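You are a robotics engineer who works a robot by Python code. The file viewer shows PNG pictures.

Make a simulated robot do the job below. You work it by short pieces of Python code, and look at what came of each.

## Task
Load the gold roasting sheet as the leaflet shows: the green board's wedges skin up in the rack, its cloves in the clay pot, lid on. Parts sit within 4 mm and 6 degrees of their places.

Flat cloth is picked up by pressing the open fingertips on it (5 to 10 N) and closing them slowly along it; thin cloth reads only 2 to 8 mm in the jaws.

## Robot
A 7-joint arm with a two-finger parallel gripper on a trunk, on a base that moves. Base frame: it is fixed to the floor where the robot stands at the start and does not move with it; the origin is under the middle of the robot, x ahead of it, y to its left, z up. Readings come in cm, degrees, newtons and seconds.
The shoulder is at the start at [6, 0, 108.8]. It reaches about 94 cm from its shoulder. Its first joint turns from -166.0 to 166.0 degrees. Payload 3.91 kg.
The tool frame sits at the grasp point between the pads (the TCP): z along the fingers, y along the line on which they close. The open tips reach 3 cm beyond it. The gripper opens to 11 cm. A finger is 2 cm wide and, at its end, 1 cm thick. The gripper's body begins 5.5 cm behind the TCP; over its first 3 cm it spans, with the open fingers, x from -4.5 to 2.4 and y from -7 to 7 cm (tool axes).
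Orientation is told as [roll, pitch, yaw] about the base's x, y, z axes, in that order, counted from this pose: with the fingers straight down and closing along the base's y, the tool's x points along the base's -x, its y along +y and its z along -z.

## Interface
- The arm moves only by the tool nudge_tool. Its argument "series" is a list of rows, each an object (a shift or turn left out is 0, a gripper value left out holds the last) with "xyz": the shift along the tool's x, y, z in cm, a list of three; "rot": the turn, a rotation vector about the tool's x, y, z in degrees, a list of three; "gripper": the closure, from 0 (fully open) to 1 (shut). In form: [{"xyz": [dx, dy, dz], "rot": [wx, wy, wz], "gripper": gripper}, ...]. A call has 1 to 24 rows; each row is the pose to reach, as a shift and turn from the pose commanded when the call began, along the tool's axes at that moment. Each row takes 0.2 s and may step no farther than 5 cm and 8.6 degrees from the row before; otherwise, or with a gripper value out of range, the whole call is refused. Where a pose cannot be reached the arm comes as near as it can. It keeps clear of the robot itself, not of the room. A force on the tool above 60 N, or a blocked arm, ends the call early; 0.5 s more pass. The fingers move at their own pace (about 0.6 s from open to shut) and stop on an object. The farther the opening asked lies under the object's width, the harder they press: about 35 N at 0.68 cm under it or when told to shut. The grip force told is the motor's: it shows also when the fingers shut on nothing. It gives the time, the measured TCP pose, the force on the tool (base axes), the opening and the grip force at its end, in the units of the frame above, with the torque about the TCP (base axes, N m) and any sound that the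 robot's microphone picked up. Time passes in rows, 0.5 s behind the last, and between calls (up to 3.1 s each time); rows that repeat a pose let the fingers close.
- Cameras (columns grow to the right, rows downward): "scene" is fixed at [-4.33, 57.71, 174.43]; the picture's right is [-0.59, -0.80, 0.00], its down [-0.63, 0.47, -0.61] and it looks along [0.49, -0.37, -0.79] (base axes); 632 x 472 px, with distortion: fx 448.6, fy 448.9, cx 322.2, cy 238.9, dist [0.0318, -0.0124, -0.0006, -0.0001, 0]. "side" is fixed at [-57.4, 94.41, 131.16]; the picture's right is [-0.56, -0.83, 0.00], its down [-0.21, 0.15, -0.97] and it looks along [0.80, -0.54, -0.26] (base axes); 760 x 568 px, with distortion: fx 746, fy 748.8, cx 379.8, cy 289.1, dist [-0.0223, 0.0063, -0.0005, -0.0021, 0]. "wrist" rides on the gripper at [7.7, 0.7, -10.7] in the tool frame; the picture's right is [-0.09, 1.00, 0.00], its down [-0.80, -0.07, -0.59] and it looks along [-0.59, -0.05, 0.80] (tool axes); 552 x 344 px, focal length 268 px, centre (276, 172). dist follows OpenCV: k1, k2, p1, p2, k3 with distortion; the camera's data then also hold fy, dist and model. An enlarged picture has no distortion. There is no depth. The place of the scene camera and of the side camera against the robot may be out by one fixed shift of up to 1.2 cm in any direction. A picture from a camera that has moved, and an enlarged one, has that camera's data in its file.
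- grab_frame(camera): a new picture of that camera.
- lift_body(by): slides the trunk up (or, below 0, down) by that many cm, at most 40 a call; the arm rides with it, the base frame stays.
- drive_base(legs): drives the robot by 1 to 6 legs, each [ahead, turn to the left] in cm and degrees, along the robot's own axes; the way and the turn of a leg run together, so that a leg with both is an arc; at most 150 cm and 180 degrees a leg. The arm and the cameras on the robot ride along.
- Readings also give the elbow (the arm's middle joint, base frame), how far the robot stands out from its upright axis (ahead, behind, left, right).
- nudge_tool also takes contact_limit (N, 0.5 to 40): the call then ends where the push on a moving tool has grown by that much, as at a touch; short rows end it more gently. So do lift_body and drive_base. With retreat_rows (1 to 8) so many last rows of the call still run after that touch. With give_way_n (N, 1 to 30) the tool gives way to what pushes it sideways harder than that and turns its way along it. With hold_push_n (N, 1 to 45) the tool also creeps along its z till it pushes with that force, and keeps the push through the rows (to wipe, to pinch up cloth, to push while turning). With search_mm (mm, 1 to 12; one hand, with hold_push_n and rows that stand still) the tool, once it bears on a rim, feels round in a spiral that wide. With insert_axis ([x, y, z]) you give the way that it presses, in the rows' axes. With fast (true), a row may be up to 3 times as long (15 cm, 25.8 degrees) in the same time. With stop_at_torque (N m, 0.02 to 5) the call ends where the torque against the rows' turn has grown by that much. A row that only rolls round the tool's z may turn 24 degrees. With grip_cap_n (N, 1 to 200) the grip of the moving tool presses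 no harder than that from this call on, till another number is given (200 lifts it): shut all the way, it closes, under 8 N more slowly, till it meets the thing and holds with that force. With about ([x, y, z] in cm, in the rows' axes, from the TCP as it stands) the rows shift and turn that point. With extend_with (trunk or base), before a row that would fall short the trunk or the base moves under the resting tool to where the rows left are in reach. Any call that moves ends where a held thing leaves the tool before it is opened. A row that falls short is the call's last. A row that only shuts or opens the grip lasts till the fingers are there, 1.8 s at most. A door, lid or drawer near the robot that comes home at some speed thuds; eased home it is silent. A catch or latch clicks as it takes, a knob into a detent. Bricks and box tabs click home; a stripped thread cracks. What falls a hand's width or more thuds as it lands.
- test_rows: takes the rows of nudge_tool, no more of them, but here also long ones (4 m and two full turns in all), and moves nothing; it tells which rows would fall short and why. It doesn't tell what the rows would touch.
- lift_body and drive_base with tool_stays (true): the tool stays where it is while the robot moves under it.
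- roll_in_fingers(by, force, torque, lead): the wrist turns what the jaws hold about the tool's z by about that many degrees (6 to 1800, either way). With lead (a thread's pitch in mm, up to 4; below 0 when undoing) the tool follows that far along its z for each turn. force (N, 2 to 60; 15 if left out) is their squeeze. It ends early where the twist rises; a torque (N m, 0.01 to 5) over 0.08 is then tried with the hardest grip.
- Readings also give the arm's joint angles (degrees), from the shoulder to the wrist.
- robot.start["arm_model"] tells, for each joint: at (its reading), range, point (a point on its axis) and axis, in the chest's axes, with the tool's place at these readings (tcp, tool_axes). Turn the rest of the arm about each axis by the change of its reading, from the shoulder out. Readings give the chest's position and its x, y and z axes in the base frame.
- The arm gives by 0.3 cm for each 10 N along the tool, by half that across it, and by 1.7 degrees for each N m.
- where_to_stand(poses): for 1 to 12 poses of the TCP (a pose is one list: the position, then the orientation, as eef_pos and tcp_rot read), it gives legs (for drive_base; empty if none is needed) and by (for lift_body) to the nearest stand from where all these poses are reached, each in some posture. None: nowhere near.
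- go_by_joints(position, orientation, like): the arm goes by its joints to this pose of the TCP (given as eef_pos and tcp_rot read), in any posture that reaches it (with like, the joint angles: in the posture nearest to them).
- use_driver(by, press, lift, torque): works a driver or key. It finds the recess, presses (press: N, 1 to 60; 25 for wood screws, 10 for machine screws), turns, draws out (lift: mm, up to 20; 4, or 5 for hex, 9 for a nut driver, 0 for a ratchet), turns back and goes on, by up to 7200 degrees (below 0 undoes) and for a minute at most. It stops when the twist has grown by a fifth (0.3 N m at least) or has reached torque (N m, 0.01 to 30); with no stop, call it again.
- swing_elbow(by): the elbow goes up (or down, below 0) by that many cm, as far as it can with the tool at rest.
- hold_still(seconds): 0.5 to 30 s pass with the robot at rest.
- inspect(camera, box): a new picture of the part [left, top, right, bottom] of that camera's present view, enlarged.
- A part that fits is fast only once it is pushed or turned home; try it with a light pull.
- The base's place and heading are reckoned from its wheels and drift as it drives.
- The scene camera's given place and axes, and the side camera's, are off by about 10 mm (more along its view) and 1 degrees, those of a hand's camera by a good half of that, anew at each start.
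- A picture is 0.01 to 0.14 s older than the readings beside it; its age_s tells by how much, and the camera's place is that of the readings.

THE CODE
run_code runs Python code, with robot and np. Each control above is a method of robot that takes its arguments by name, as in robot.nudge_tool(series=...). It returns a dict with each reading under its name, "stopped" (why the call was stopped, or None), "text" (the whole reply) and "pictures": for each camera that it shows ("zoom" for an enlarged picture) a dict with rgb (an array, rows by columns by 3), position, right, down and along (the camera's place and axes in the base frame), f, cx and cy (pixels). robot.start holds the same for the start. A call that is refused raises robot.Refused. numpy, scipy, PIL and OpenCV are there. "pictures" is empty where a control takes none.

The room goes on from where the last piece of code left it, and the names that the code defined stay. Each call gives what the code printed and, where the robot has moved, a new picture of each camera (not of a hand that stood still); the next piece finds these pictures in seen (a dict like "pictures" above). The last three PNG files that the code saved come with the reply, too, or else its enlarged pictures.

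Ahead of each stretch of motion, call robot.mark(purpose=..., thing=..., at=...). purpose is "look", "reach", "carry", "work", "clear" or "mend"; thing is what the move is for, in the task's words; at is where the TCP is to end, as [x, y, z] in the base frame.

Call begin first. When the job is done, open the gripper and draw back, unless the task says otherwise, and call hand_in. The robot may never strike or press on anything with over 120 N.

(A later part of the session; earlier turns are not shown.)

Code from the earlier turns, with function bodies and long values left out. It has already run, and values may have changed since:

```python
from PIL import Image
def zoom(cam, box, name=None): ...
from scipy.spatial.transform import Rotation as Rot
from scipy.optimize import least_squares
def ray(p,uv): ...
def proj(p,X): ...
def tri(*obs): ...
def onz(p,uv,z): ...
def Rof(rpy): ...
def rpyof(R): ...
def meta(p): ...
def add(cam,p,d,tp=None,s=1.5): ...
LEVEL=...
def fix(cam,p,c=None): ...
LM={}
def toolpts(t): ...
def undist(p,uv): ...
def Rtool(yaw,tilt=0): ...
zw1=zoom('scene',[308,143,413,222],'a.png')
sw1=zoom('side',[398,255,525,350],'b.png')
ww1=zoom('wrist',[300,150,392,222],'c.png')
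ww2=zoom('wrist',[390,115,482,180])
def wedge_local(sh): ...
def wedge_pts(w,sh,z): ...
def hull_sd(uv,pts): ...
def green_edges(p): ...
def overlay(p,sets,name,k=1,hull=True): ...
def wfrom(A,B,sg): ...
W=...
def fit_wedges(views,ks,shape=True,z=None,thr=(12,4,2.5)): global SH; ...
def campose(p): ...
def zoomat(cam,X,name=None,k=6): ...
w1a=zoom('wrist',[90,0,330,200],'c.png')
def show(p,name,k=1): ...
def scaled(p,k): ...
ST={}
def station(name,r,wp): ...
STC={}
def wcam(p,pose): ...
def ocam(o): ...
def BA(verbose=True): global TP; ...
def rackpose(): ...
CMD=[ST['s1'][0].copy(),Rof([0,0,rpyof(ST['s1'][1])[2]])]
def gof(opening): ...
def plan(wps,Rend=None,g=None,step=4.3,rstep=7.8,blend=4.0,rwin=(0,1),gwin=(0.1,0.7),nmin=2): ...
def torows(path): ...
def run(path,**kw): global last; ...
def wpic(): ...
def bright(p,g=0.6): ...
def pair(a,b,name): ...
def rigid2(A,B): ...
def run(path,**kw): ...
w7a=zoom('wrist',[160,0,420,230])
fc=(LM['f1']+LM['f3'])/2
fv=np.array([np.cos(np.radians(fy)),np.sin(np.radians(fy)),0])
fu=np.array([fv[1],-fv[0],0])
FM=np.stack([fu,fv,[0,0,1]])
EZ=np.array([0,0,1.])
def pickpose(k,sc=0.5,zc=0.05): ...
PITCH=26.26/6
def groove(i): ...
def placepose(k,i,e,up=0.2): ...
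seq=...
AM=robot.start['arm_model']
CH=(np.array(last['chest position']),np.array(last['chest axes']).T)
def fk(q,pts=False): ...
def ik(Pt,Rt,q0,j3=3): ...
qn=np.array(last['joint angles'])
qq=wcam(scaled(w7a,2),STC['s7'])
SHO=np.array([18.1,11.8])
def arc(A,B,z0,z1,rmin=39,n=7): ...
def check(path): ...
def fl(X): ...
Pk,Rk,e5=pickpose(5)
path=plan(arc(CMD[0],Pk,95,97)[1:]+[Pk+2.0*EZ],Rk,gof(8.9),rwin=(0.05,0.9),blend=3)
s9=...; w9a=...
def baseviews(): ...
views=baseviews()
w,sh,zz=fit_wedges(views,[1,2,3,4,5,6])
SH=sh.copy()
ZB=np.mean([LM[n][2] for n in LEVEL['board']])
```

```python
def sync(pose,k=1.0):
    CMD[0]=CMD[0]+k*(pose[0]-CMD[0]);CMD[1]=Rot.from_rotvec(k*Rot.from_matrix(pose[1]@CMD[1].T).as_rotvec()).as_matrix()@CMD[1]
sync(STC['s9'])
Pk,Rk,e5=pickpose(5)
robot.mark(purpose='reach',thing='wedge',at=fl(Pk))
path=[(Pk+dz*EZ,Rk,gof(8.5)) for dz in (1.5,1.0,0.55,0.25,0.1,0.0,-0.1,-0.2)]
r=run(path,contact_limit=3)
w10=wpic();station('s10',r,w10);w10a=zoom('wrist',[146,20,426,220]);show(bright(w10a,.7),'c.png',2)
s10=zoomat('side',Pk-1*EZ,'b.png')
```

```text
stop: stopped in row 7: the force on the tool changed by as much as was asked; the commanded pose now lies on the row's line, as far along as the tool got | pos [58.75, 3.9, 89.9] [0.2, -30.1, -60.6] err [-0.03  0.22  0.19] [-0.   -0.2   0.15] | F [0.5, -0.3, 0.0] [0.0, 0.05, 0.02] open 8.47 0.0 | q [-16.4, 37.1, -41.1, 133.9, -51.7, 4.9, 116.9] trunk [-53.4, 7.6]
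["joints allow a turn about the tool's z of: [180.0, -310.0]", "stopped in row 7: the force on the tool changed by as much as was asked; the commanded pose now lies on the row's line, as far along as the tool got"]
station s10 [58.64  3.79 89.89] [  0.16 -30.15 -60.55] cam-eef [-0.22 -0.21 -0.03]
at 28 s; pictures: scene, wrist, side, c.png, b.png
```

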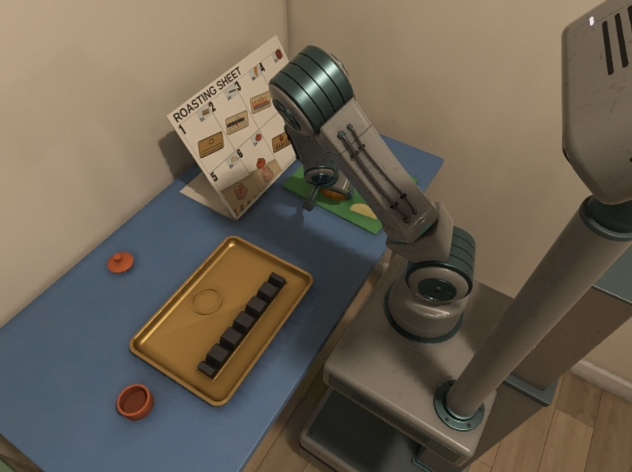

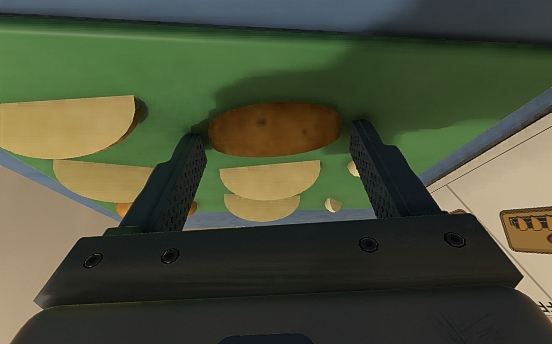

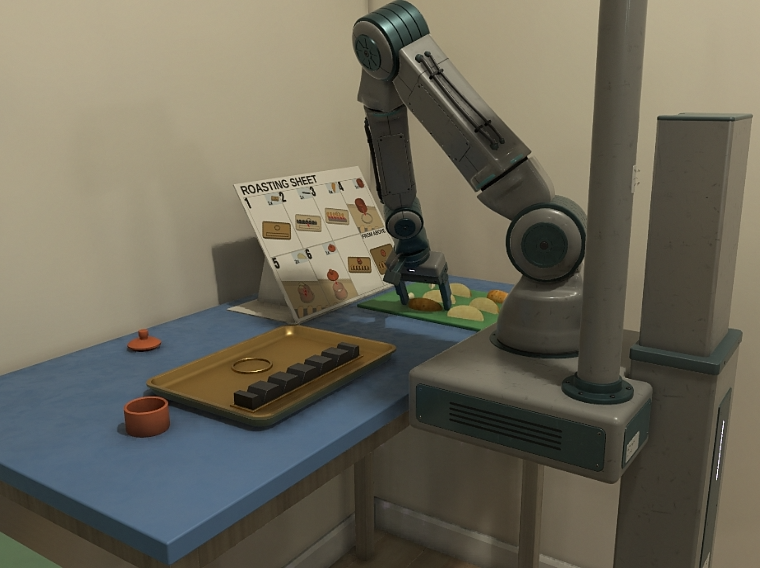

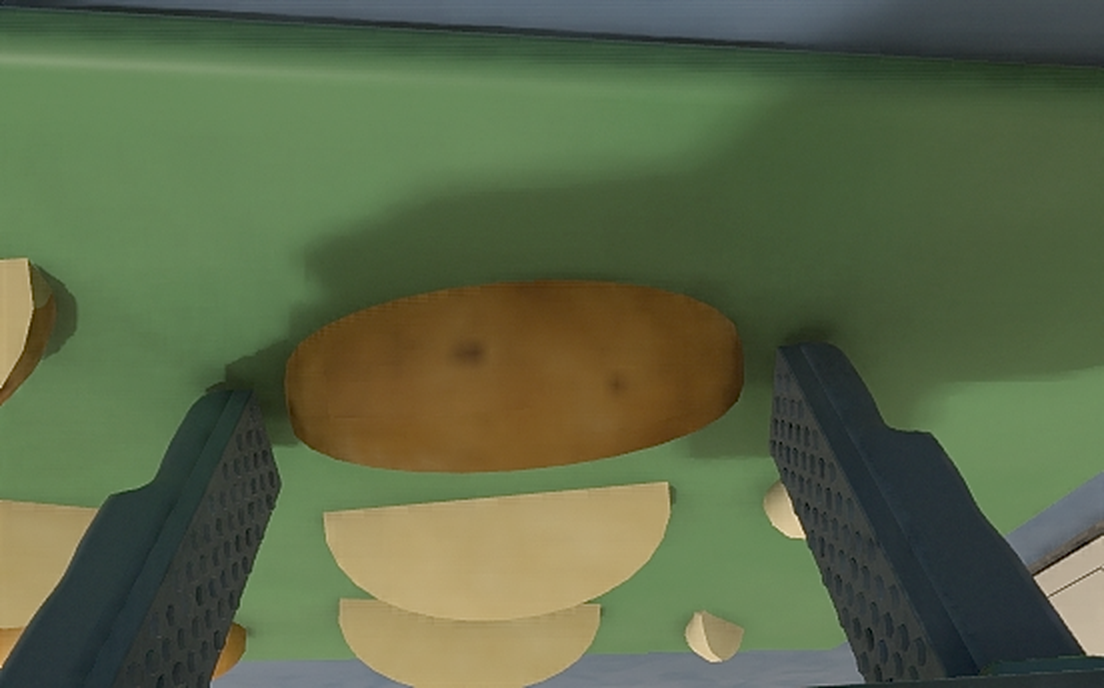

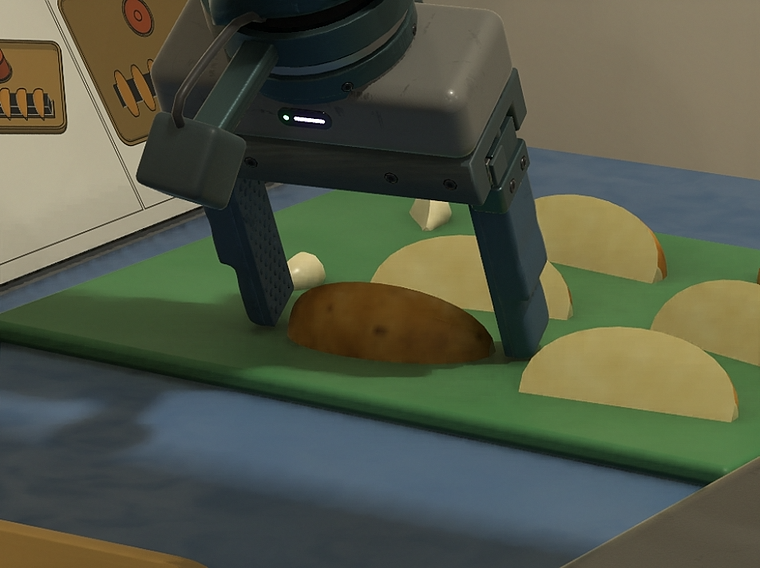

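```python
CMD[0]=np.array([58.70,3.75,89.88])
r=run([(CMD[0].copy(),CMD[1].copy(),1.0)],grip_cap_n=15)
w11=wpic();station('s11',r,w11);w11a=zoom('wrist',[146,20,426,220])
Pp,Rp=placepose(5,1,e5)
robot.mark(purpose='carry',thing='wedge',at=fl(Pp))
r=run(plan([CMD[0]+2.5*EZ],step=0.9))
w12=wpic();station('s12',r,w12);w12a=zoom('wrist',[146,20,426,220]);pair(bright(w11a,.7),bright(w12a,.7),'c.png')
s12=zoomat('side',Pk,'b.png')
```

```text
stop: None | pos [58.75, 3.91, 89.89] [0.0, -30.1, -60.5] err [0.05 0.16 0.01] [-0.09 -0.05  0.15] | F [-0.1, 0.3, -0.3] [-0.04, 0.03, 0.0] open 7.45 13.0 | q [-16.5, 37.1, -41.1, 133.9, -51.7, 4.9, 116.9] trunk [-53.4, 7.6]
['mean force: [-0.21, 0.14, 0.11]', "joints allow a turn about the tool's z of: [180.0, -310.0]"]
station s11 [58.64  3.81 89.88] [  0.03 -30.16 -60.48] cam-eef [-0.23 -0.2  -0.02]
stop: None | pos [58.59, 3.9, 92.45] [0.0, -30.1, -60.5] err [-0.11  0.15  0.07] [-0.09 -0.05  0.15] | F [-0.1, 0.6, -0.1] [-0.01, 0.02, 0.01] open 7.42 13.6 | q [-14.4, 30.9, -38.5, 134.1, -51.1, 10.4, 113.4] trunk [-53.4, 7.6]
["joints allow a turn about the tool's z of: [180.0, -310.0]"]
station s12 [58.54  3.85 92.46] [  0.03 -30.15 -60.47] cam-eef [-0.1  -0.09  0.01]
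at 31 s; pictures: scene, wrist, side, c.png, b.png
```

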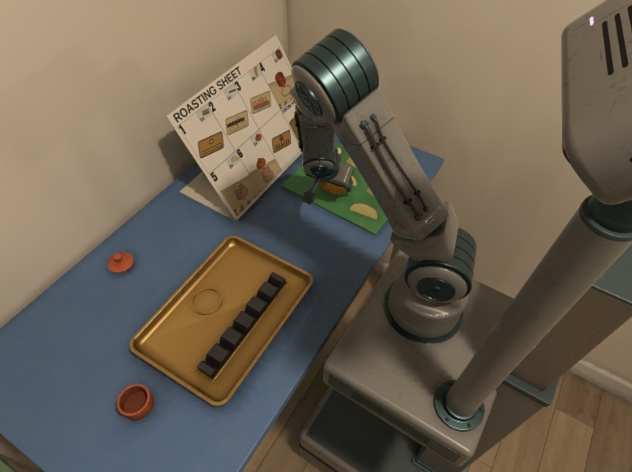

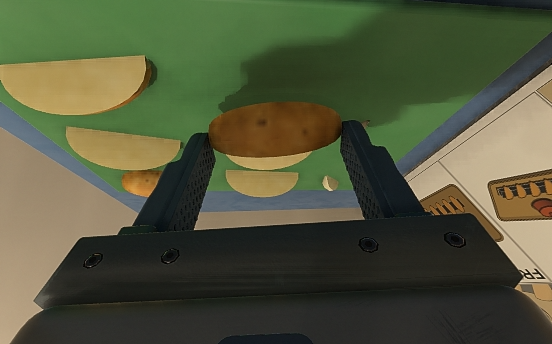

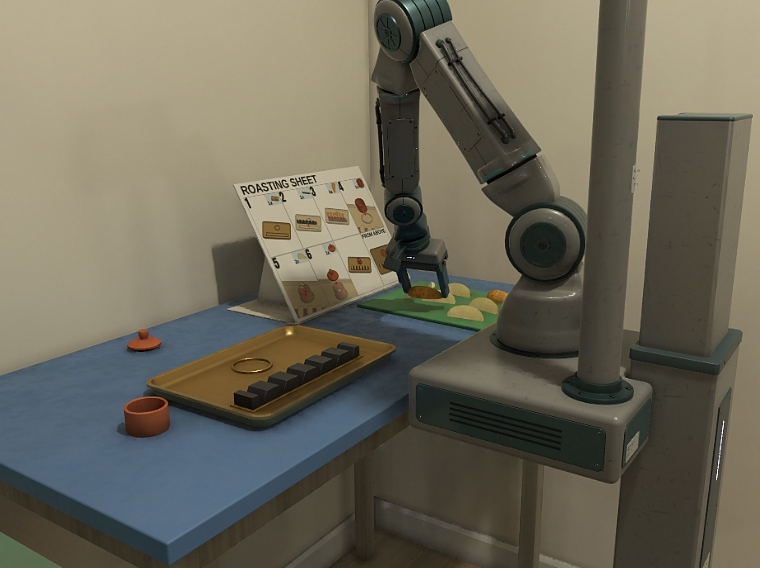

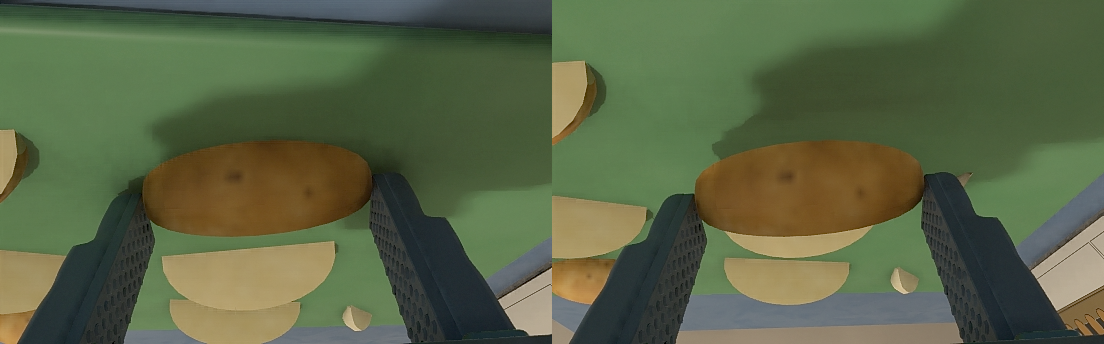

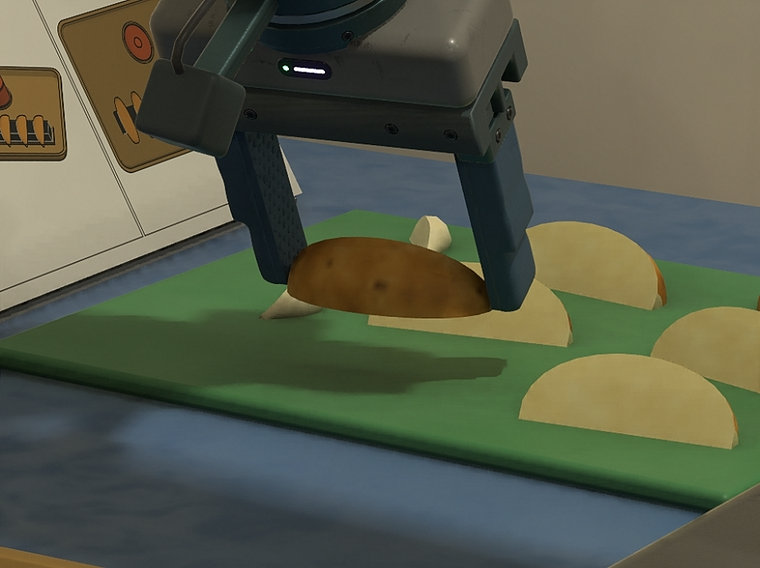

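```python
zk1=zoomat('scene',groove(1));zk2=zoomat('scene',groove(4));sk1=zoomat('side',groove(1));sk2=zoomat('side',groove(4))
e5=ST['s11'][1].T@(np.array([*W[5][:2],ZB])-ST['s11'][0]);print(e5);e5[1]=0
Pp,Rp=placepose(5,1,e5)
path=plan(arc(CMD[0],Pp,94.5,95,rmin=41)[1:]+[Pp+1.8*EZ],Rp,rwin=(0.0,0.88),blend=2.5,step=3.5,rstep=6.5)
if check(path):
    r=run(path)
    w13=wpic();station('s13',r,w13);w13a=zoom('wrist',[146,0,426,200]);show(bright(w13a,.7),'c.png',2)
    z13=zoomat('scene',groove(1)+EZ,'a.png');s13=zoomat('side',groove(1)+4*EZ,'b.png')
```

```text
[0.38 0.06 3.33]
14 every row is in reach | max joint step [ 2.81  3.59  0.01  3.51 20.73  6.03 19.17] j4max 140.79317783703635 j6min 10.4 j7max 113.4
stop: None | pos [42.99, 34.38, 91.17] [0.1, 29.7, -67.8] err [-0.17  0.09 -0.29] [-0.24 -0.19 -0.25] | F [-0.3, -0.7, -0.1] [0.0, 0.03, -0.04] open 7.42 12.9 | q [31.6, 30.4, 39.5, 140.9, 39.7, 17.2, 53.9] trunk [-53.4, 7.6]
["joints allow a turn about the tool's z of: [140.0, -330.0]"]
station s13 [42.95 34.32 91.15] [  0.12  29.64 -67.77] cam-eef [-0.08 -0.11 -0.03]
at 34 s; pictures: scene, wrist, side, c.png, a.png, b.png
```

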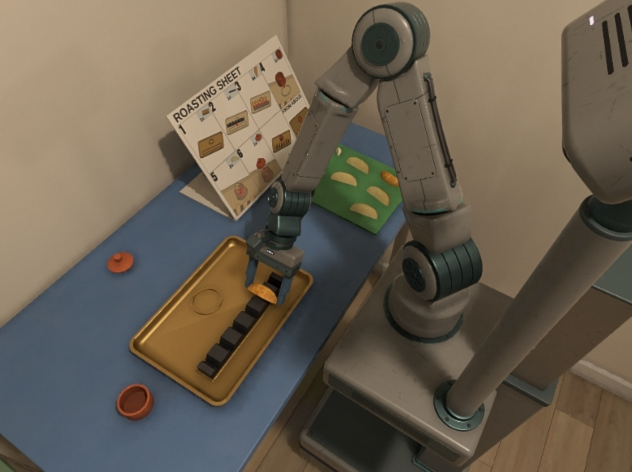

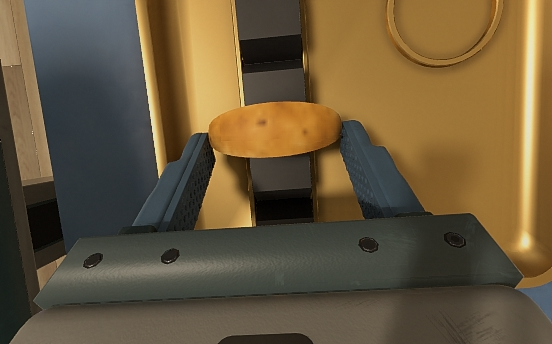

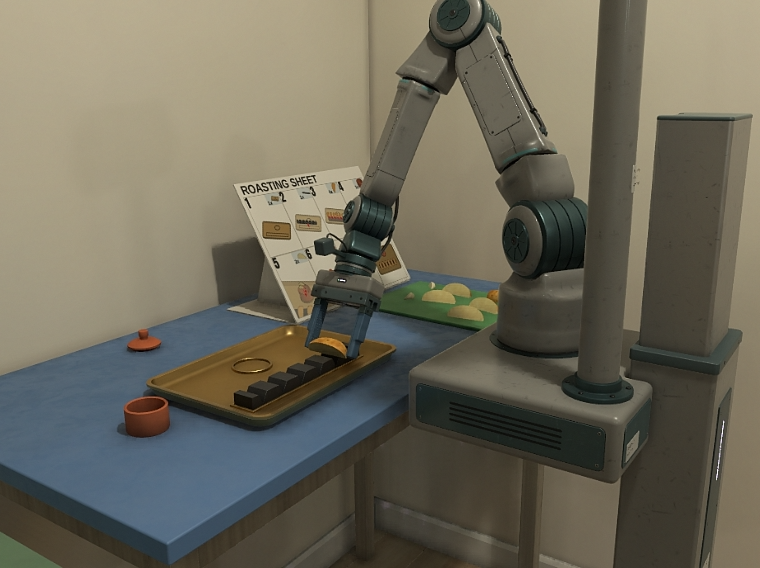

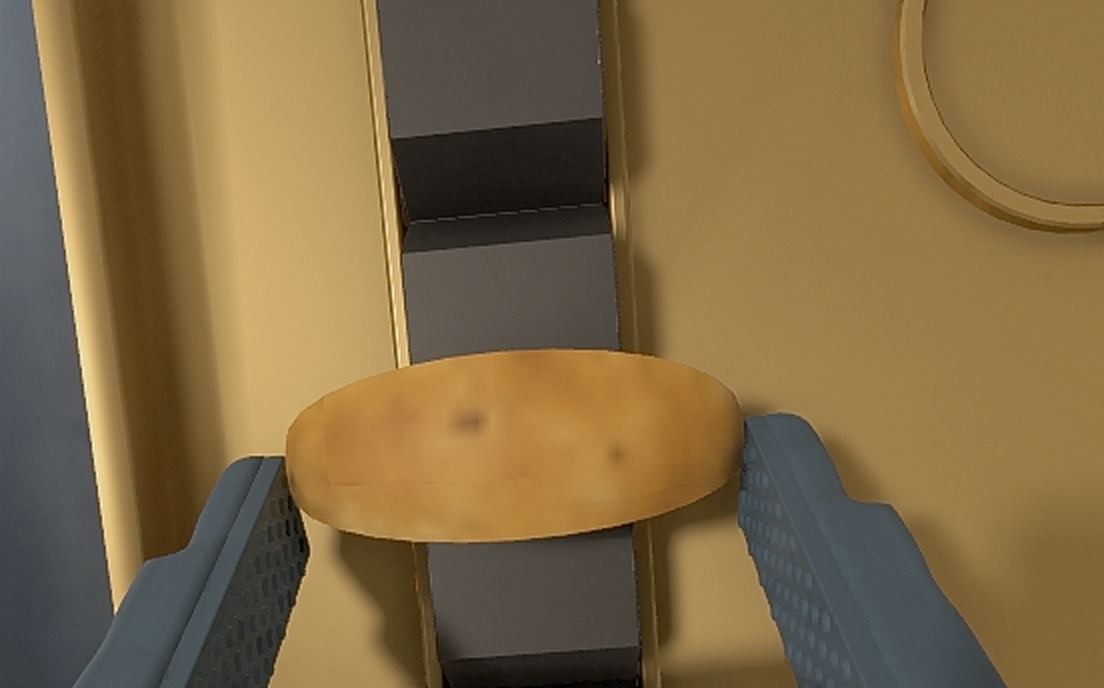

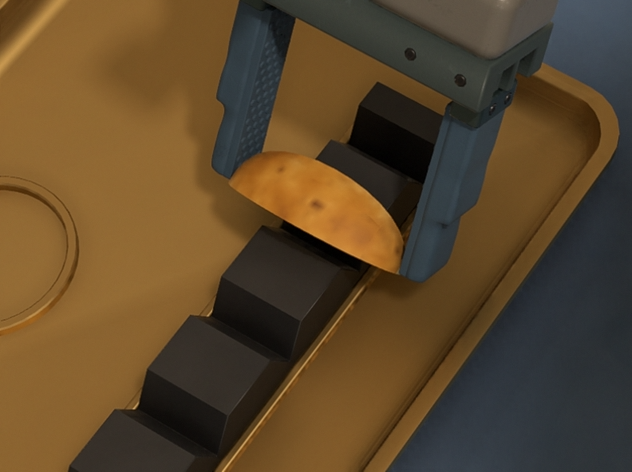

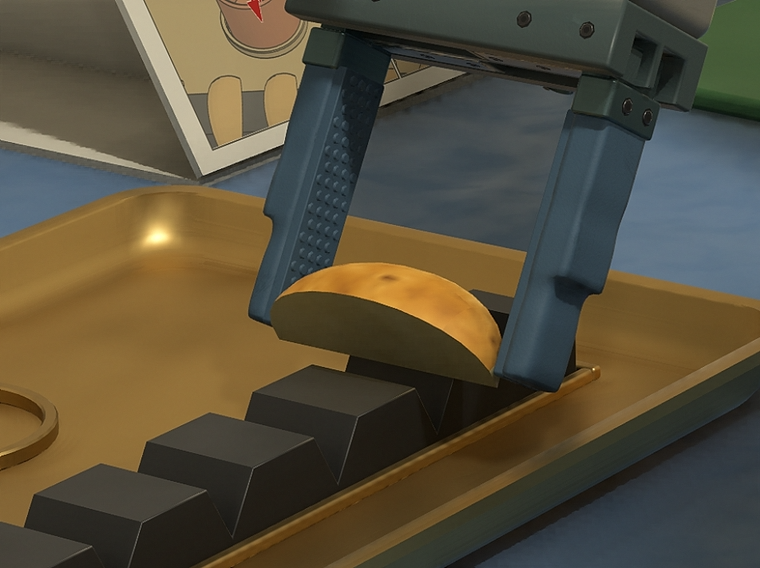

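```python
add('side',s13,{'t:s3':(524,19),'t:s4':(586,30),'k8n':(359,416),'k8f':(252,393),'k9n':(416,388),'k9f':(312,365),'k6n':(252,468),'k6f':(146,442),'k7n':(315,438),'k7f':(211,413),'g2n':(337,485),'spot':(388,277)},'s13')
add('scene',z13,{'t:s3':(410,54),'t:s4':(460,80),'k8n':(299,321),'k8f':(221,277),'k9n':(340,269),'k9f':(263,226),'k6n':(226,416),'k6f':(148,369),'k7n':(270,360),'k7f':(190,316),'g2n':(289,360),'spot':(317,204)},'s13')
add('wrist',scaled(w13a,2),{'k7n':(392,139),'k7f':(602,117),'k8n':(402,254),'k8f':(611,234),'spot':(469,421)},'s13',2)
BA(False)
for n in ['k6n','k6f','k7n','k7f','k8n','k8f','k9n','k9f','g2n','spot']: print(n,FM@(LM[n]-fc),LM[n][2])
Pt,Rt=STC['s13'];E=Pt+Rt@e5;print('edge',FM@(E-fc),E[2],'groove',FM@(groove(1)-fc))
print('pred edge ends in side',proj(fix('side',s13),np.array([E+3.72*Rt[:,1],E-3.72*Rt[:,1]])))
```

```text
rms 0.798516343472349 {'scene': array([ 0.54,  0.23, -0.71, -0.07,  1.27, -0.43]), 'side': array([ 1.14,  0.97,  0.46,  0.17, -0.3 ,  0.47]), 'wrist': array([-0.04, -0.11, -0.03, -0.14, -0.06,  0.04])} [ 2.29 -6.43  2.52  4.58  0.96  2.94] 
sd [0.14 0.17 0.12 0.09 0.07 0.05 0.15 0.16 0.16 0.06 0.06 0.05 0.02 0.04 0.05 0.08 0.07 0.07]
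{'s0': array([-0.17,  0.  , -0.  , -0.02,  0.01, -0.05]), 's1': array([-0.01,  0.02, -0.01,  0.03, -0.01, -0.05]), 's13': array([ 0.06, -0.05,  0.07, -0.01,  0.02,  0.01]), 's2': array([-0.02, -0.01,  0.06,  0.  ,  0.01,  0.04]), 's3': array([ 0.04, -0.01, -0.04,  0.01, -0.01,  0.  ]), 's7': array([-0.05, -0.01, -0.04, -0.01, -0.  ,  0.01]), 's9': array([-0.  ,  0.05, -0.03, -0.01,  0.01, -0.03])}
k6n [-1.75  1.35  1.77] 88.46194265372044
k6f [1.77 1.33 1.76] 88.4527999228764
k7n [-1.76 -1.22  1.77] 88.46159086041364
k7f [ 1.72 -1.2   1.77] 88.46308578986596
k8n [-1.77 -3.06  1.79] 88.48393528073319
k8f [ 1.75 -3.04  1.75] 88.4465246296054
k9n [-1.79 -5.58  1.79] 88.48734727583985
k9f [ 1.72 -5.57  1.78] 88.4720017421469
g2n [-1.69 -2.22  0.1 ] 86.79589530690606
spot [-0.62 -6.08  4.6 ] 91.2906618826258
edge [-0.14 -6.54  1.83] 88.51828103105274 groove [-0.   -6.57  0.08]
pred edge ends in side [[281.07 340.81]
 [497.8  390.87]]
at 34 s; pictures: none, as the robot has not moved
```

```python
def groove(i): return np.array([*(fc+fv*((i-2.5)*PITCH+0.05)-0.02*fu)[:2],86.82])
sync(STC['s13'])
Pp,Rp=placepose(5,1,e5,up=0.06);print(Pp)
robot.mark(purpose='carry',thing='wedge',at=fl(Pp))
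r=run([(Pp+dz*EZ,Rp,None) for dz in (1.2,0.7,0.3,0.1,0.0)],contact_limit=3)
s14=zoomat('side',groove(1)+2*EZ)
robot.mark(purpose='clear',thing='wedge',at=fl(CMD[0]))
r=run([(CMD[0].copy(),CMD[1].copy(),gof(8.3))])
s15=zoomat('side',groove(1)+2*EZ);pair(s14,s15,'b.png');z15=zoomat('scene',groove(1)+EZ,'a.png')
w15=wpic();station('s15',r,w15);w15a=zoom('wrist',[146,0,426,200])
def seated(i):
    Lc=wedge_local([7.42,2.72,0.8,60]);c,s=np.cos(np.radians(60)),np.sin(np.radians(60))
    return groove(i)+Lc@np.stack([fu,c*fv+s*EZ,-s*fv+c*EZ])
overlay(wcam(w15a,ST['s15']),[seated(1)],'c.png',2)
```

```text
[43.12 34.33 89.57]
stop: None | pos [43.23, 34.39, 89.74] [-0.1, 30.2, -67.4] err [0.11 0.06 0.17] [0.15 0.16 0.25] | F [-0.1, -2.0, 0.4] [-0.02, 0.01, -0.01] open 7.42 12.7 | q [31.2, 34.0, 38.9, 140.2, 39.2, 15.2, 52.6] trunk [-53.4, 7.6]
["joints allow a turn about the tool's z of: [150.0, -330.0]"]
stop: None | pos [43.22, 34.4, 89.73] [-0.1, 30.2, -67.4] err [0.1  0.07 0.16] [0.15 0.16 0.25] | F [-0.3, 0.1, -0.4] [0.02, -0.02, 0.02] open 8.3 0.1 | q [31.2, 34.0, 38.9, 140.2, 39.3, 15.1, 52.5] trunk [-53.4, 7.6]
['mean force: [0.13, -0.16, 0.23]', "joints allow a turn about the tool's z of: [150.0, -330.0]"]
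station s15 [43.14 34.43 89.67] [ -0.14  30.09 -67.39] cam-eef [-0.16  0.07 -0.13]
at 36 s; pictures: scene, wrist, side, b.png, a.png, c.png
```

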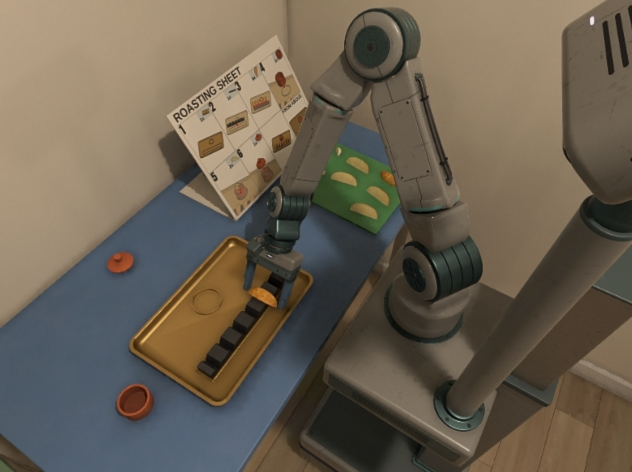

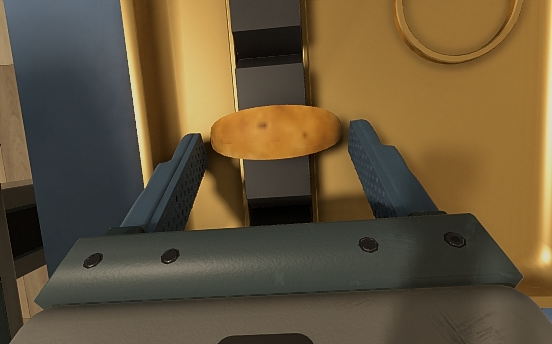

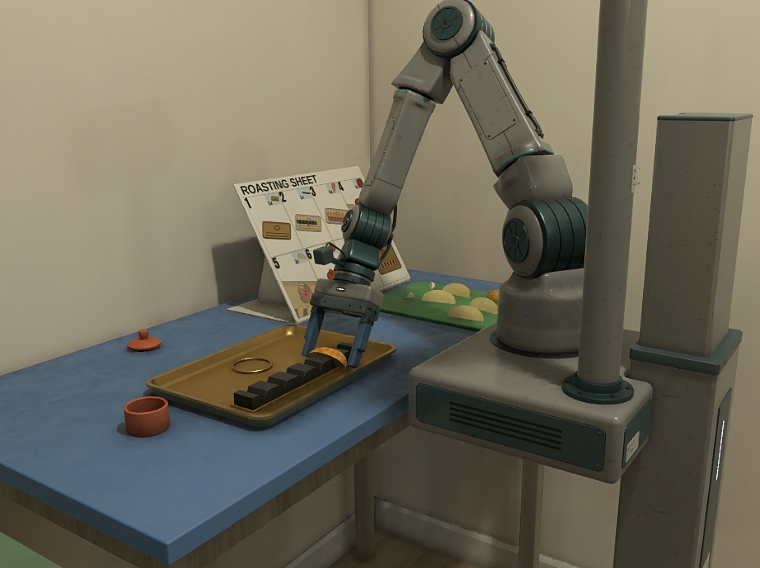

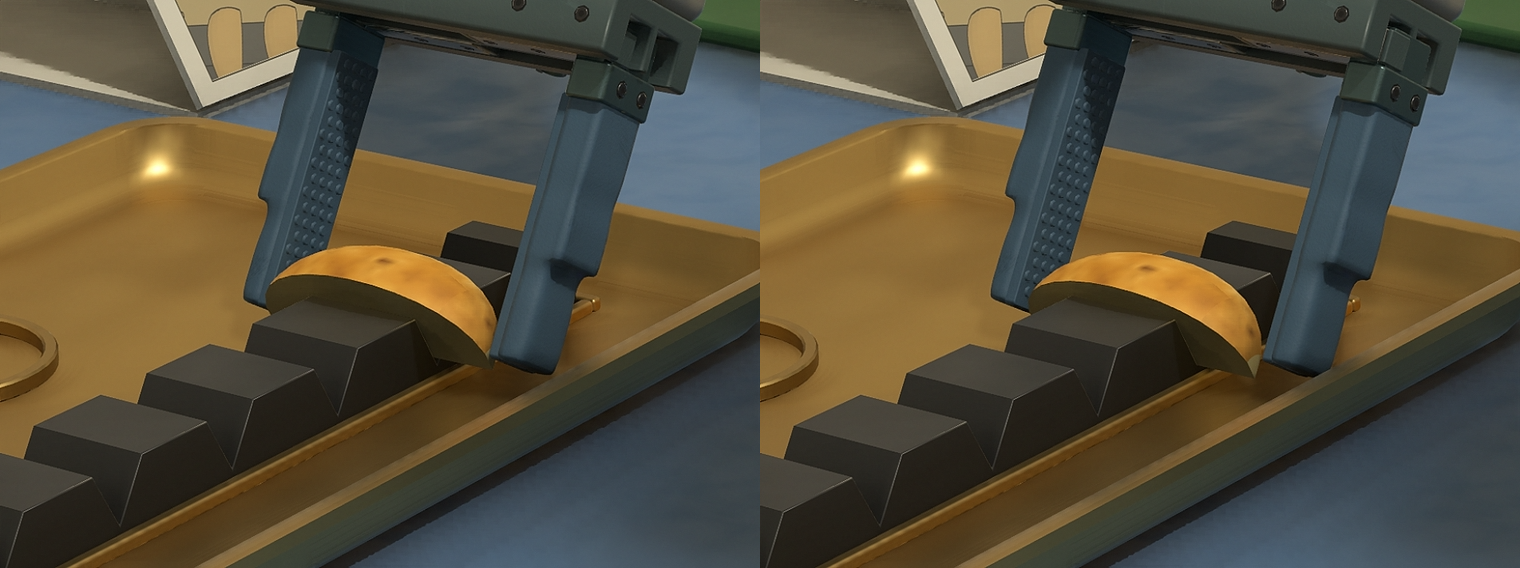

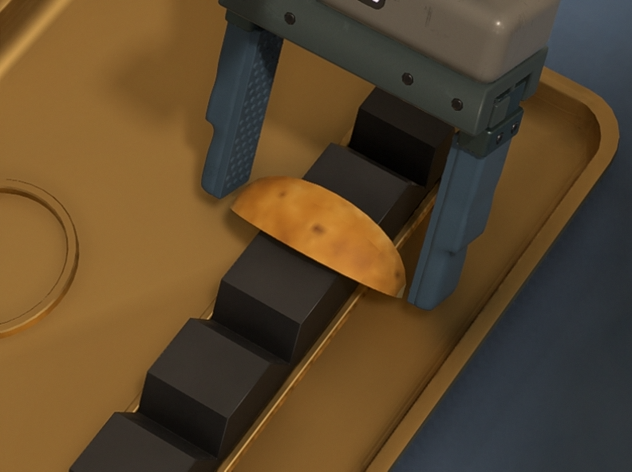

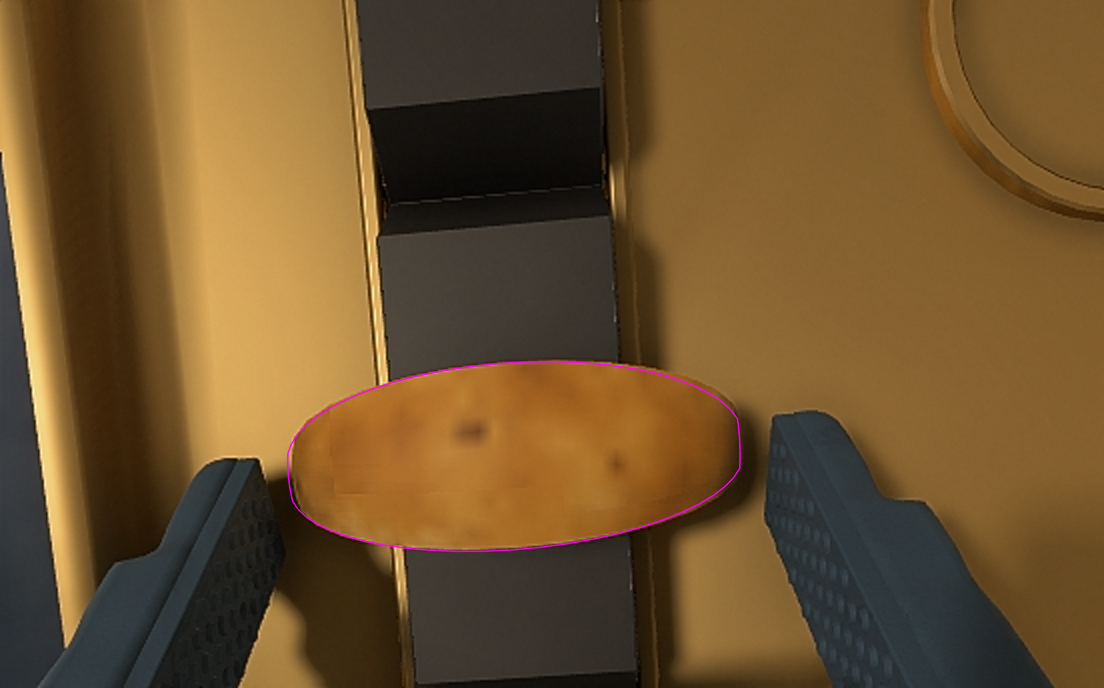

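```python
NS=[20]
def look(box=(146,0,426,200)):
    NS[0]+=1;n='s%d'%NS[0];w=wpic();pose=station(n,last,w);return pose,wcam(zoom('wrist',list(box)),pose)
def goto_pick(k,rmin=41):
    Pk,Rk,e=pickpose(k,sc=0.55)
    robot.mark(purpose='reach',thing='wedge',at=fl(Pk))
    path=plan(arc(CMD[0],Pk,95.5,96,rmin=rmin)+[Pk+1.5*EZ],Rk,gof(8.8),rwin=(0.08,0.9),gwin=(0.2,1),blend=2.5)
    if check(path):
        run(path);pose,v=look();overlay(bright(v,.8),[wedge_pts(W[j],SH,ZB) for j in LEFT],'c.png',2);return pose,v
LEFT=[1,2,3,4,6]
sync(ST['s15'],0.7)
pose,v=goto_pick(6)
```

```text
16 every row is in reach | max joint step [ 5.13  6.67  0.    3.34 14.05  7.02 11.81] j4max 140.62777306682887 j6min 15.1 j7max 137.44425268623343
stop: None | pos [53.89, -12.67, 91.3] [0.2, -30.0, -80.0] err [ 0.08  0.06 -0.11] [ 0.03 -0.17 -0.11] | F [-0.1, -0.1, 0.1] [0.02, 0.01, 0.01] open 8.82 0.1 | q [10.3, 34.6, -38.9, 131.6, -49.0, 6.2, 108.1] trunk [-53.4, 7.6]
["joints allow a turn about the tool's z of: [180.0, -310.0]"]
station s21 [ 53.8  -12.7   91.23] [  0.16 -30.04 -79.98] cam-eef [-0.19 -0.06 -0.13]
at 40 s; pictures: scene, wrist, side, c.png
```

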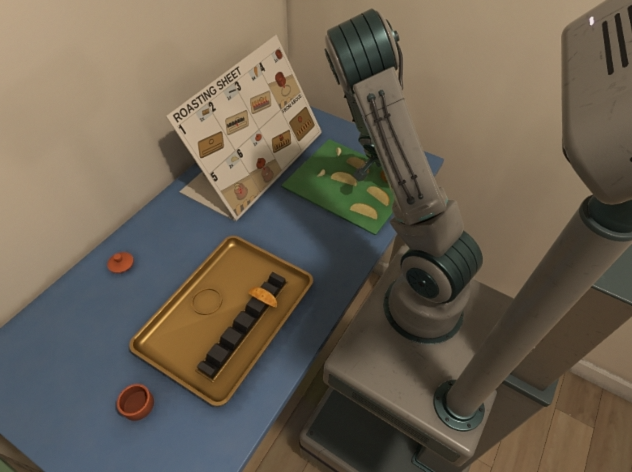

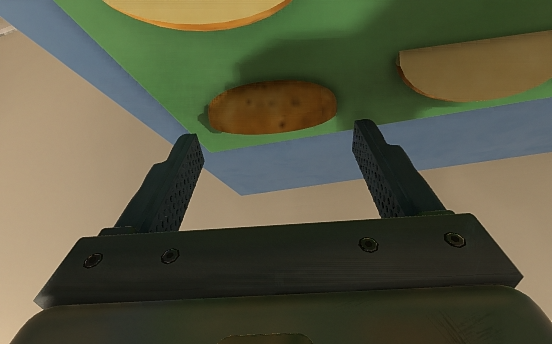

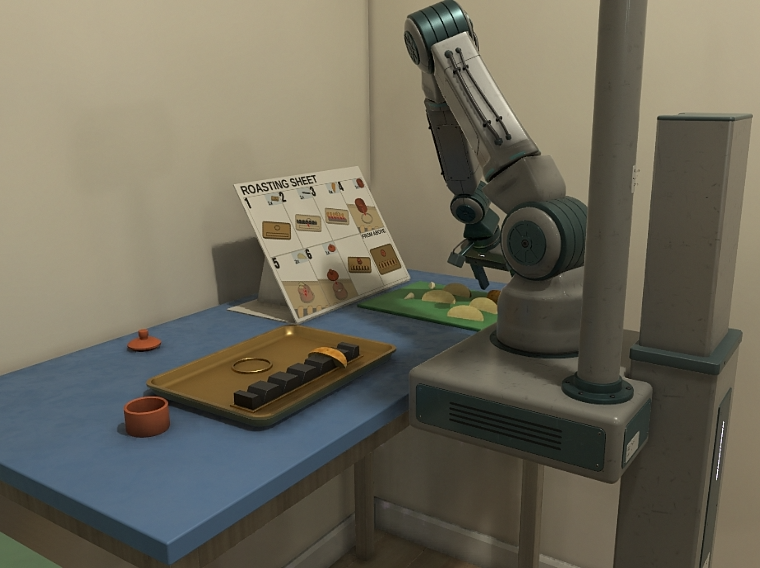

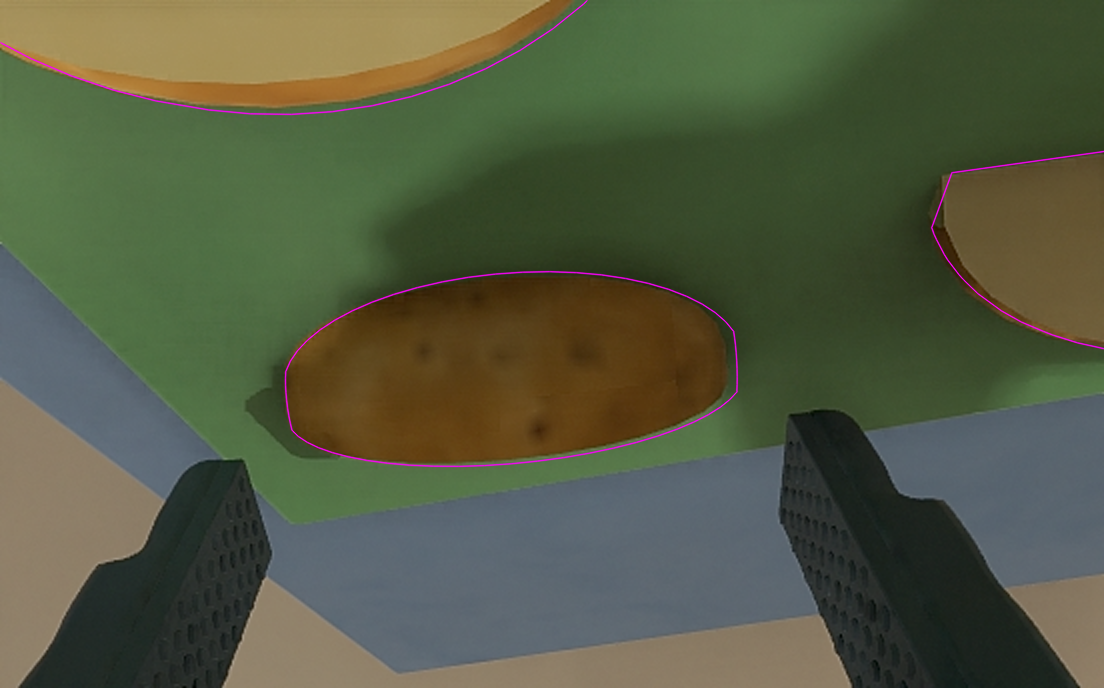

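```python
def grasp(k,pose):
    sync(pose,0.4)
    Pk,Rk,e=pickpose(k,sc=0.55)
    robot.mark(purpose='reach',thing='wedge',at=fl(Pk))
    r=run([(Pk+dz*EZ,Rk,gof(8.4)) for dz in (1.0,0.55,0.25,0.1,0.0,-0.1,-0.2,-0.3)],contact_limit=3)
    p,_=look()
    if not r['stopped'] or abs(p[0][2]-89.88)>0.25: print('unexpected touch height');return None
    CMD[0][2]=p[0][2]
    r=run([(CMD[0].copy(),CMD[1].copy(),1.0)],grip_cap_n=15)
    p,v=look();e=p[1].T@(np.array([*W[k][:2],ZB])-p[0]);print('edge in tool',e);e[1]=0
    if abs(r['opening']-7.43)>0.25: print('unexpected opening');return None
    show(bright(v,.8),'a.png');return e
def carry(k,i,e,rmin=41):
    Pp,Rp=placepose(k,i,e,up=0.06)
    robot.mark(purpose='carry',thing='wedge',at=fl(Pp))
    P0=CMD[0].copy();first=[(P0+0.5*EZ,CMD[1].copy(),None)];CMD[0]=P0+0.5*EZ
    path=first+plan(arc(CMD[0],Pp,95.3,95.3,rmin=rmin)+[Pp+1.8*EZ],Rp,rwin=(0.1,0.88),blend=2.2,step=3.8,rstep=6.5);CMD[0]=P0
    if check(path):
        run(path);pose,v=look();show(bright(v,.8),'c.png',2)
        s=zoomat('side',groove(i)+3*EZ);z=zoomat('scene',groove(i)+EZ)
        Image.fromarray(np.hstack([s['rgb'],np.pad(z['rgb'],((0,96),(0,0),(0,0)))])).save('b.png')
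        E=pose[0]+pose[1]@e;print('edge-groove',FM@(E-groove(i)),'pred ends',proj(fix('side',s),np.array([E+3.72*pose[1][:,1],E-3.72*pose[1][:,1]])))
        return pose,v
e=grasp(6,pose)
if e is not None: pose,v=carry(6,0,e)
```

```text
stop: stopped in row 8: the force on the tool changed by as much as was asked; the commanded pose now lies on the row's line, as far along as the tool got | pos [54.09, -12.72, 89.85] [0.2, -30.0, -79.9] err [0.28 0.01 0.24] [ 0.03 -0.17 -0.01] | F [0.1, -0.6, 1.8] [-0.03, 0.0, 0.02] open 8.39 0.1 | q [9.1, 37.7, -40.2, 131.4, -48.3, 3.6, 109.1] trunk [-53.4, 7.6]
["joints allow a turn about the tool's z of: [190.0, -310.0]", "stopped in row 8: the force on the tool changed by as much as was asked; the commanded pose now lies on the row's line, as far along as the tool got"]
station s22 [ 53.98 -12.77  89.84] [  0.15 -30.02 -79.88] cam-eef [-0.21 -0.1  -0.02]
stop: None | pos [54.07, -12.72, 89.84] [0.2, -30.0, -79.9] err [0.26 0.01 0.  ] [ 0.03 -0.17 -0.01] | F [-0.6, 0.2, 0.2] [0.0, -0.01, 0.01] open 7.38 13.7 | q [9.1, 37.8, -40.2, 131.4, -48.3, 3.7, 109.0] trunk [-53.4, 7.6]
['mean force: [-0.07, -0.18, 0.49]', "joints allow a turn about the tool's z of: [190.0, -310.0]"]
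station s23 [ 53.97 -12.77  89.83] [  0.12 -30.02 -79.86] cam-eef [-0.21 -0.1  -0.02]
edge in tool [ 0.52 -0.15  3.19]
18 every row is in reach | max joint step [ 4.86  4.9   0.    3.02 17.1   5.06 14.93] j4max 140.5482618909267 j6min 3.7 j7max 109.0
stop: None | pos [45.04, 30.34, 91.2] [-0.1, 30.3, -67.5] err [0.23 0.1  0.01] [0.24 0.19 0.15] | F [0.1, -0.8, -0.1] [0.01, 0.03, 0.02] open 7.38 13.5 | q [36.0, 29.8, 35.4, 140.0, 37.3, 22.3, 49.0] trunk [-53.4, 7.6]
["joints allow a turn about the tool's z of: [150.0, -330.0]"]
station s24 [44.97 30.37 91.14] [ -0.04  30.24 -67.5 ] cam-eef [-0.15  0.05 -0.12]
edge-groove [0.19 0.07 1.82] pred ends [[269.98 304.3 ]
 [484.07 350.34]]
at 47 s; pictures: scene, wrist, side, a.png, c.png, b.png
```

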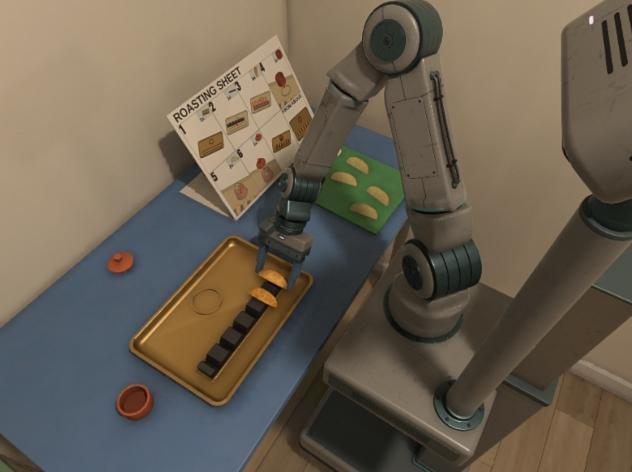

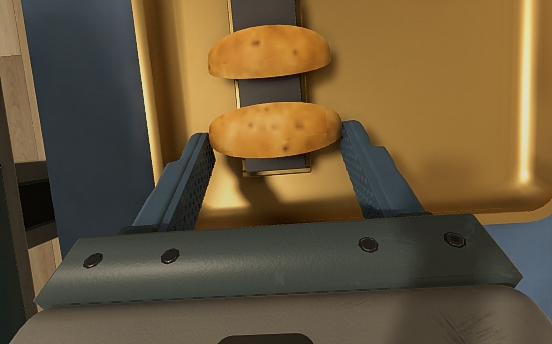

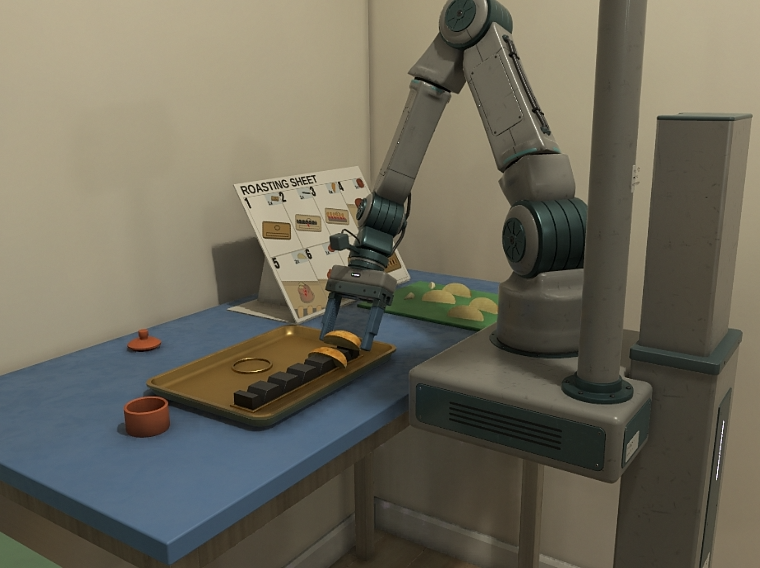

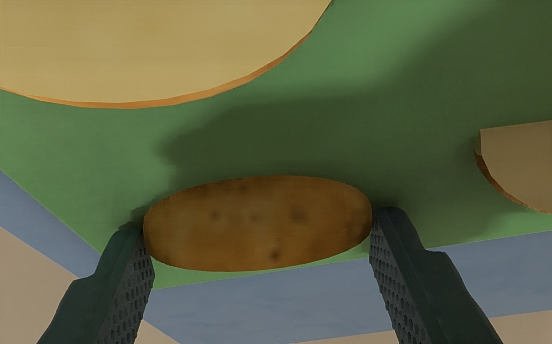

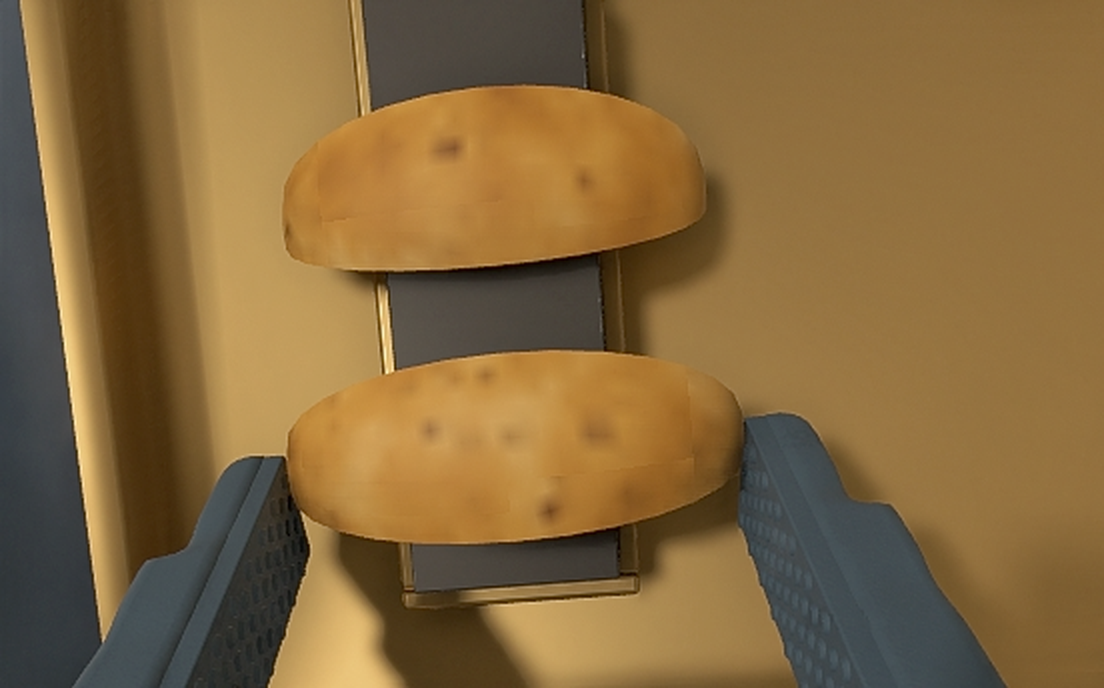

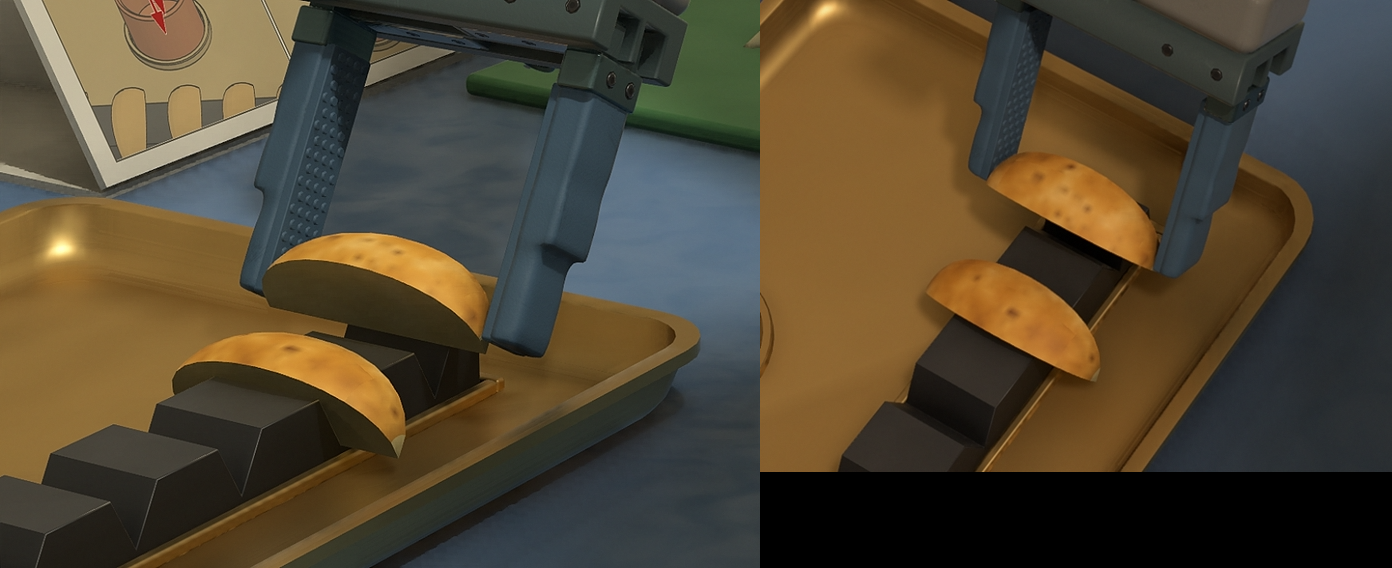

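```python
def place(k,i,e,pose,kk=0.9,up=0.1):
    sync(pose,kk)
    Pp,Rp=placepose(k,i,e,up=up);Pp[2]=max(Pp[2],89.58)
    robot.mark(purpose='carry',thing='wedge',at=fl(Pp))
    r=run([(Pp+dz*EZ,Rp,None) for dz in (1.2,0.7,0.3,0.1,0.0)],contact_limit=4)
    p,v=look();d=FM@(p[0]+p[1]@e-groove(i));print('edge-groove',d)
    if r['stopped']: CMD[0][2]=p[0][2]
    if d[2]>0.5 or abs(d[0])>0.25: print('not released');show(v,'c.png',2);return False
    robot.mark(purpose='clear',thing='wedge',at=fl(CMD[0]))
    run([(CMD[0].copy(),CMD[1].copy(),gof(8.3))])
    p,v=look();sync(p,0.5);LEFT.remove(k);DONE.append(i)
    overlay(bright(v,.8),[seated(j) for j in DONE],'a.png',2)
    overlay(fix('side',zoomat('side',groove(i)+2*EZ)),[seated(j) for j in DONE],'b.png');return True
DONE=[1]
ok=place(6,0,np.array([0.45,0,3.27]),pose)
```

```text
stop: None | pos [44.73, 30.14, 89.66] [0.0, 30.2, -67.5] err [-0.07 -0.12  0.08] [0.18 0.08 0.1 ] | F [-0.7, -0.6, -1.0] [0.02, 0.01, -0.01] open 7.38 12.9 | q [36.4, 32.6, 35.4, 140.4, 37.5, 19.4, 47.3] trunk [-53.4, 7.6]
["joints allow a turn about the tool's z of: [150.0, -320.0]"]
station s25 [44.67 30.13 89.66] [ -0.05  30.13 -67.53] cam-eef [-0.12 -0.01 -0.01]
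edge-groove [-0.17 -0.06  0.23]
stop: None | pos [44.73, 30.15, 89.66] [0.0, 30.2, -67.5] err [-0.07 -0.11  0.08] [0.18 0.08 0.1 ] | F [-0.5, 0.3, -0.2] [-0.04, -0.02, 0.01] open 8.33 0.1 | q [36.3, 32.7, 35.4, 140.4, 37.5, 19.4, 47.3] trunk [-53.4, 7.6]
['mean force: [0.11, 0.29, 0.03]', "joints allow a turn about the tool's z of: [150.0, -320.0]"]
station s26 [44.66 30.14 89.65] [ -0.06  30.12 -67.54] cam-eef [-0.13 -0.02 -0.02]
at 49 s; pictures: scene, wrist, side, a.png, b.png
```

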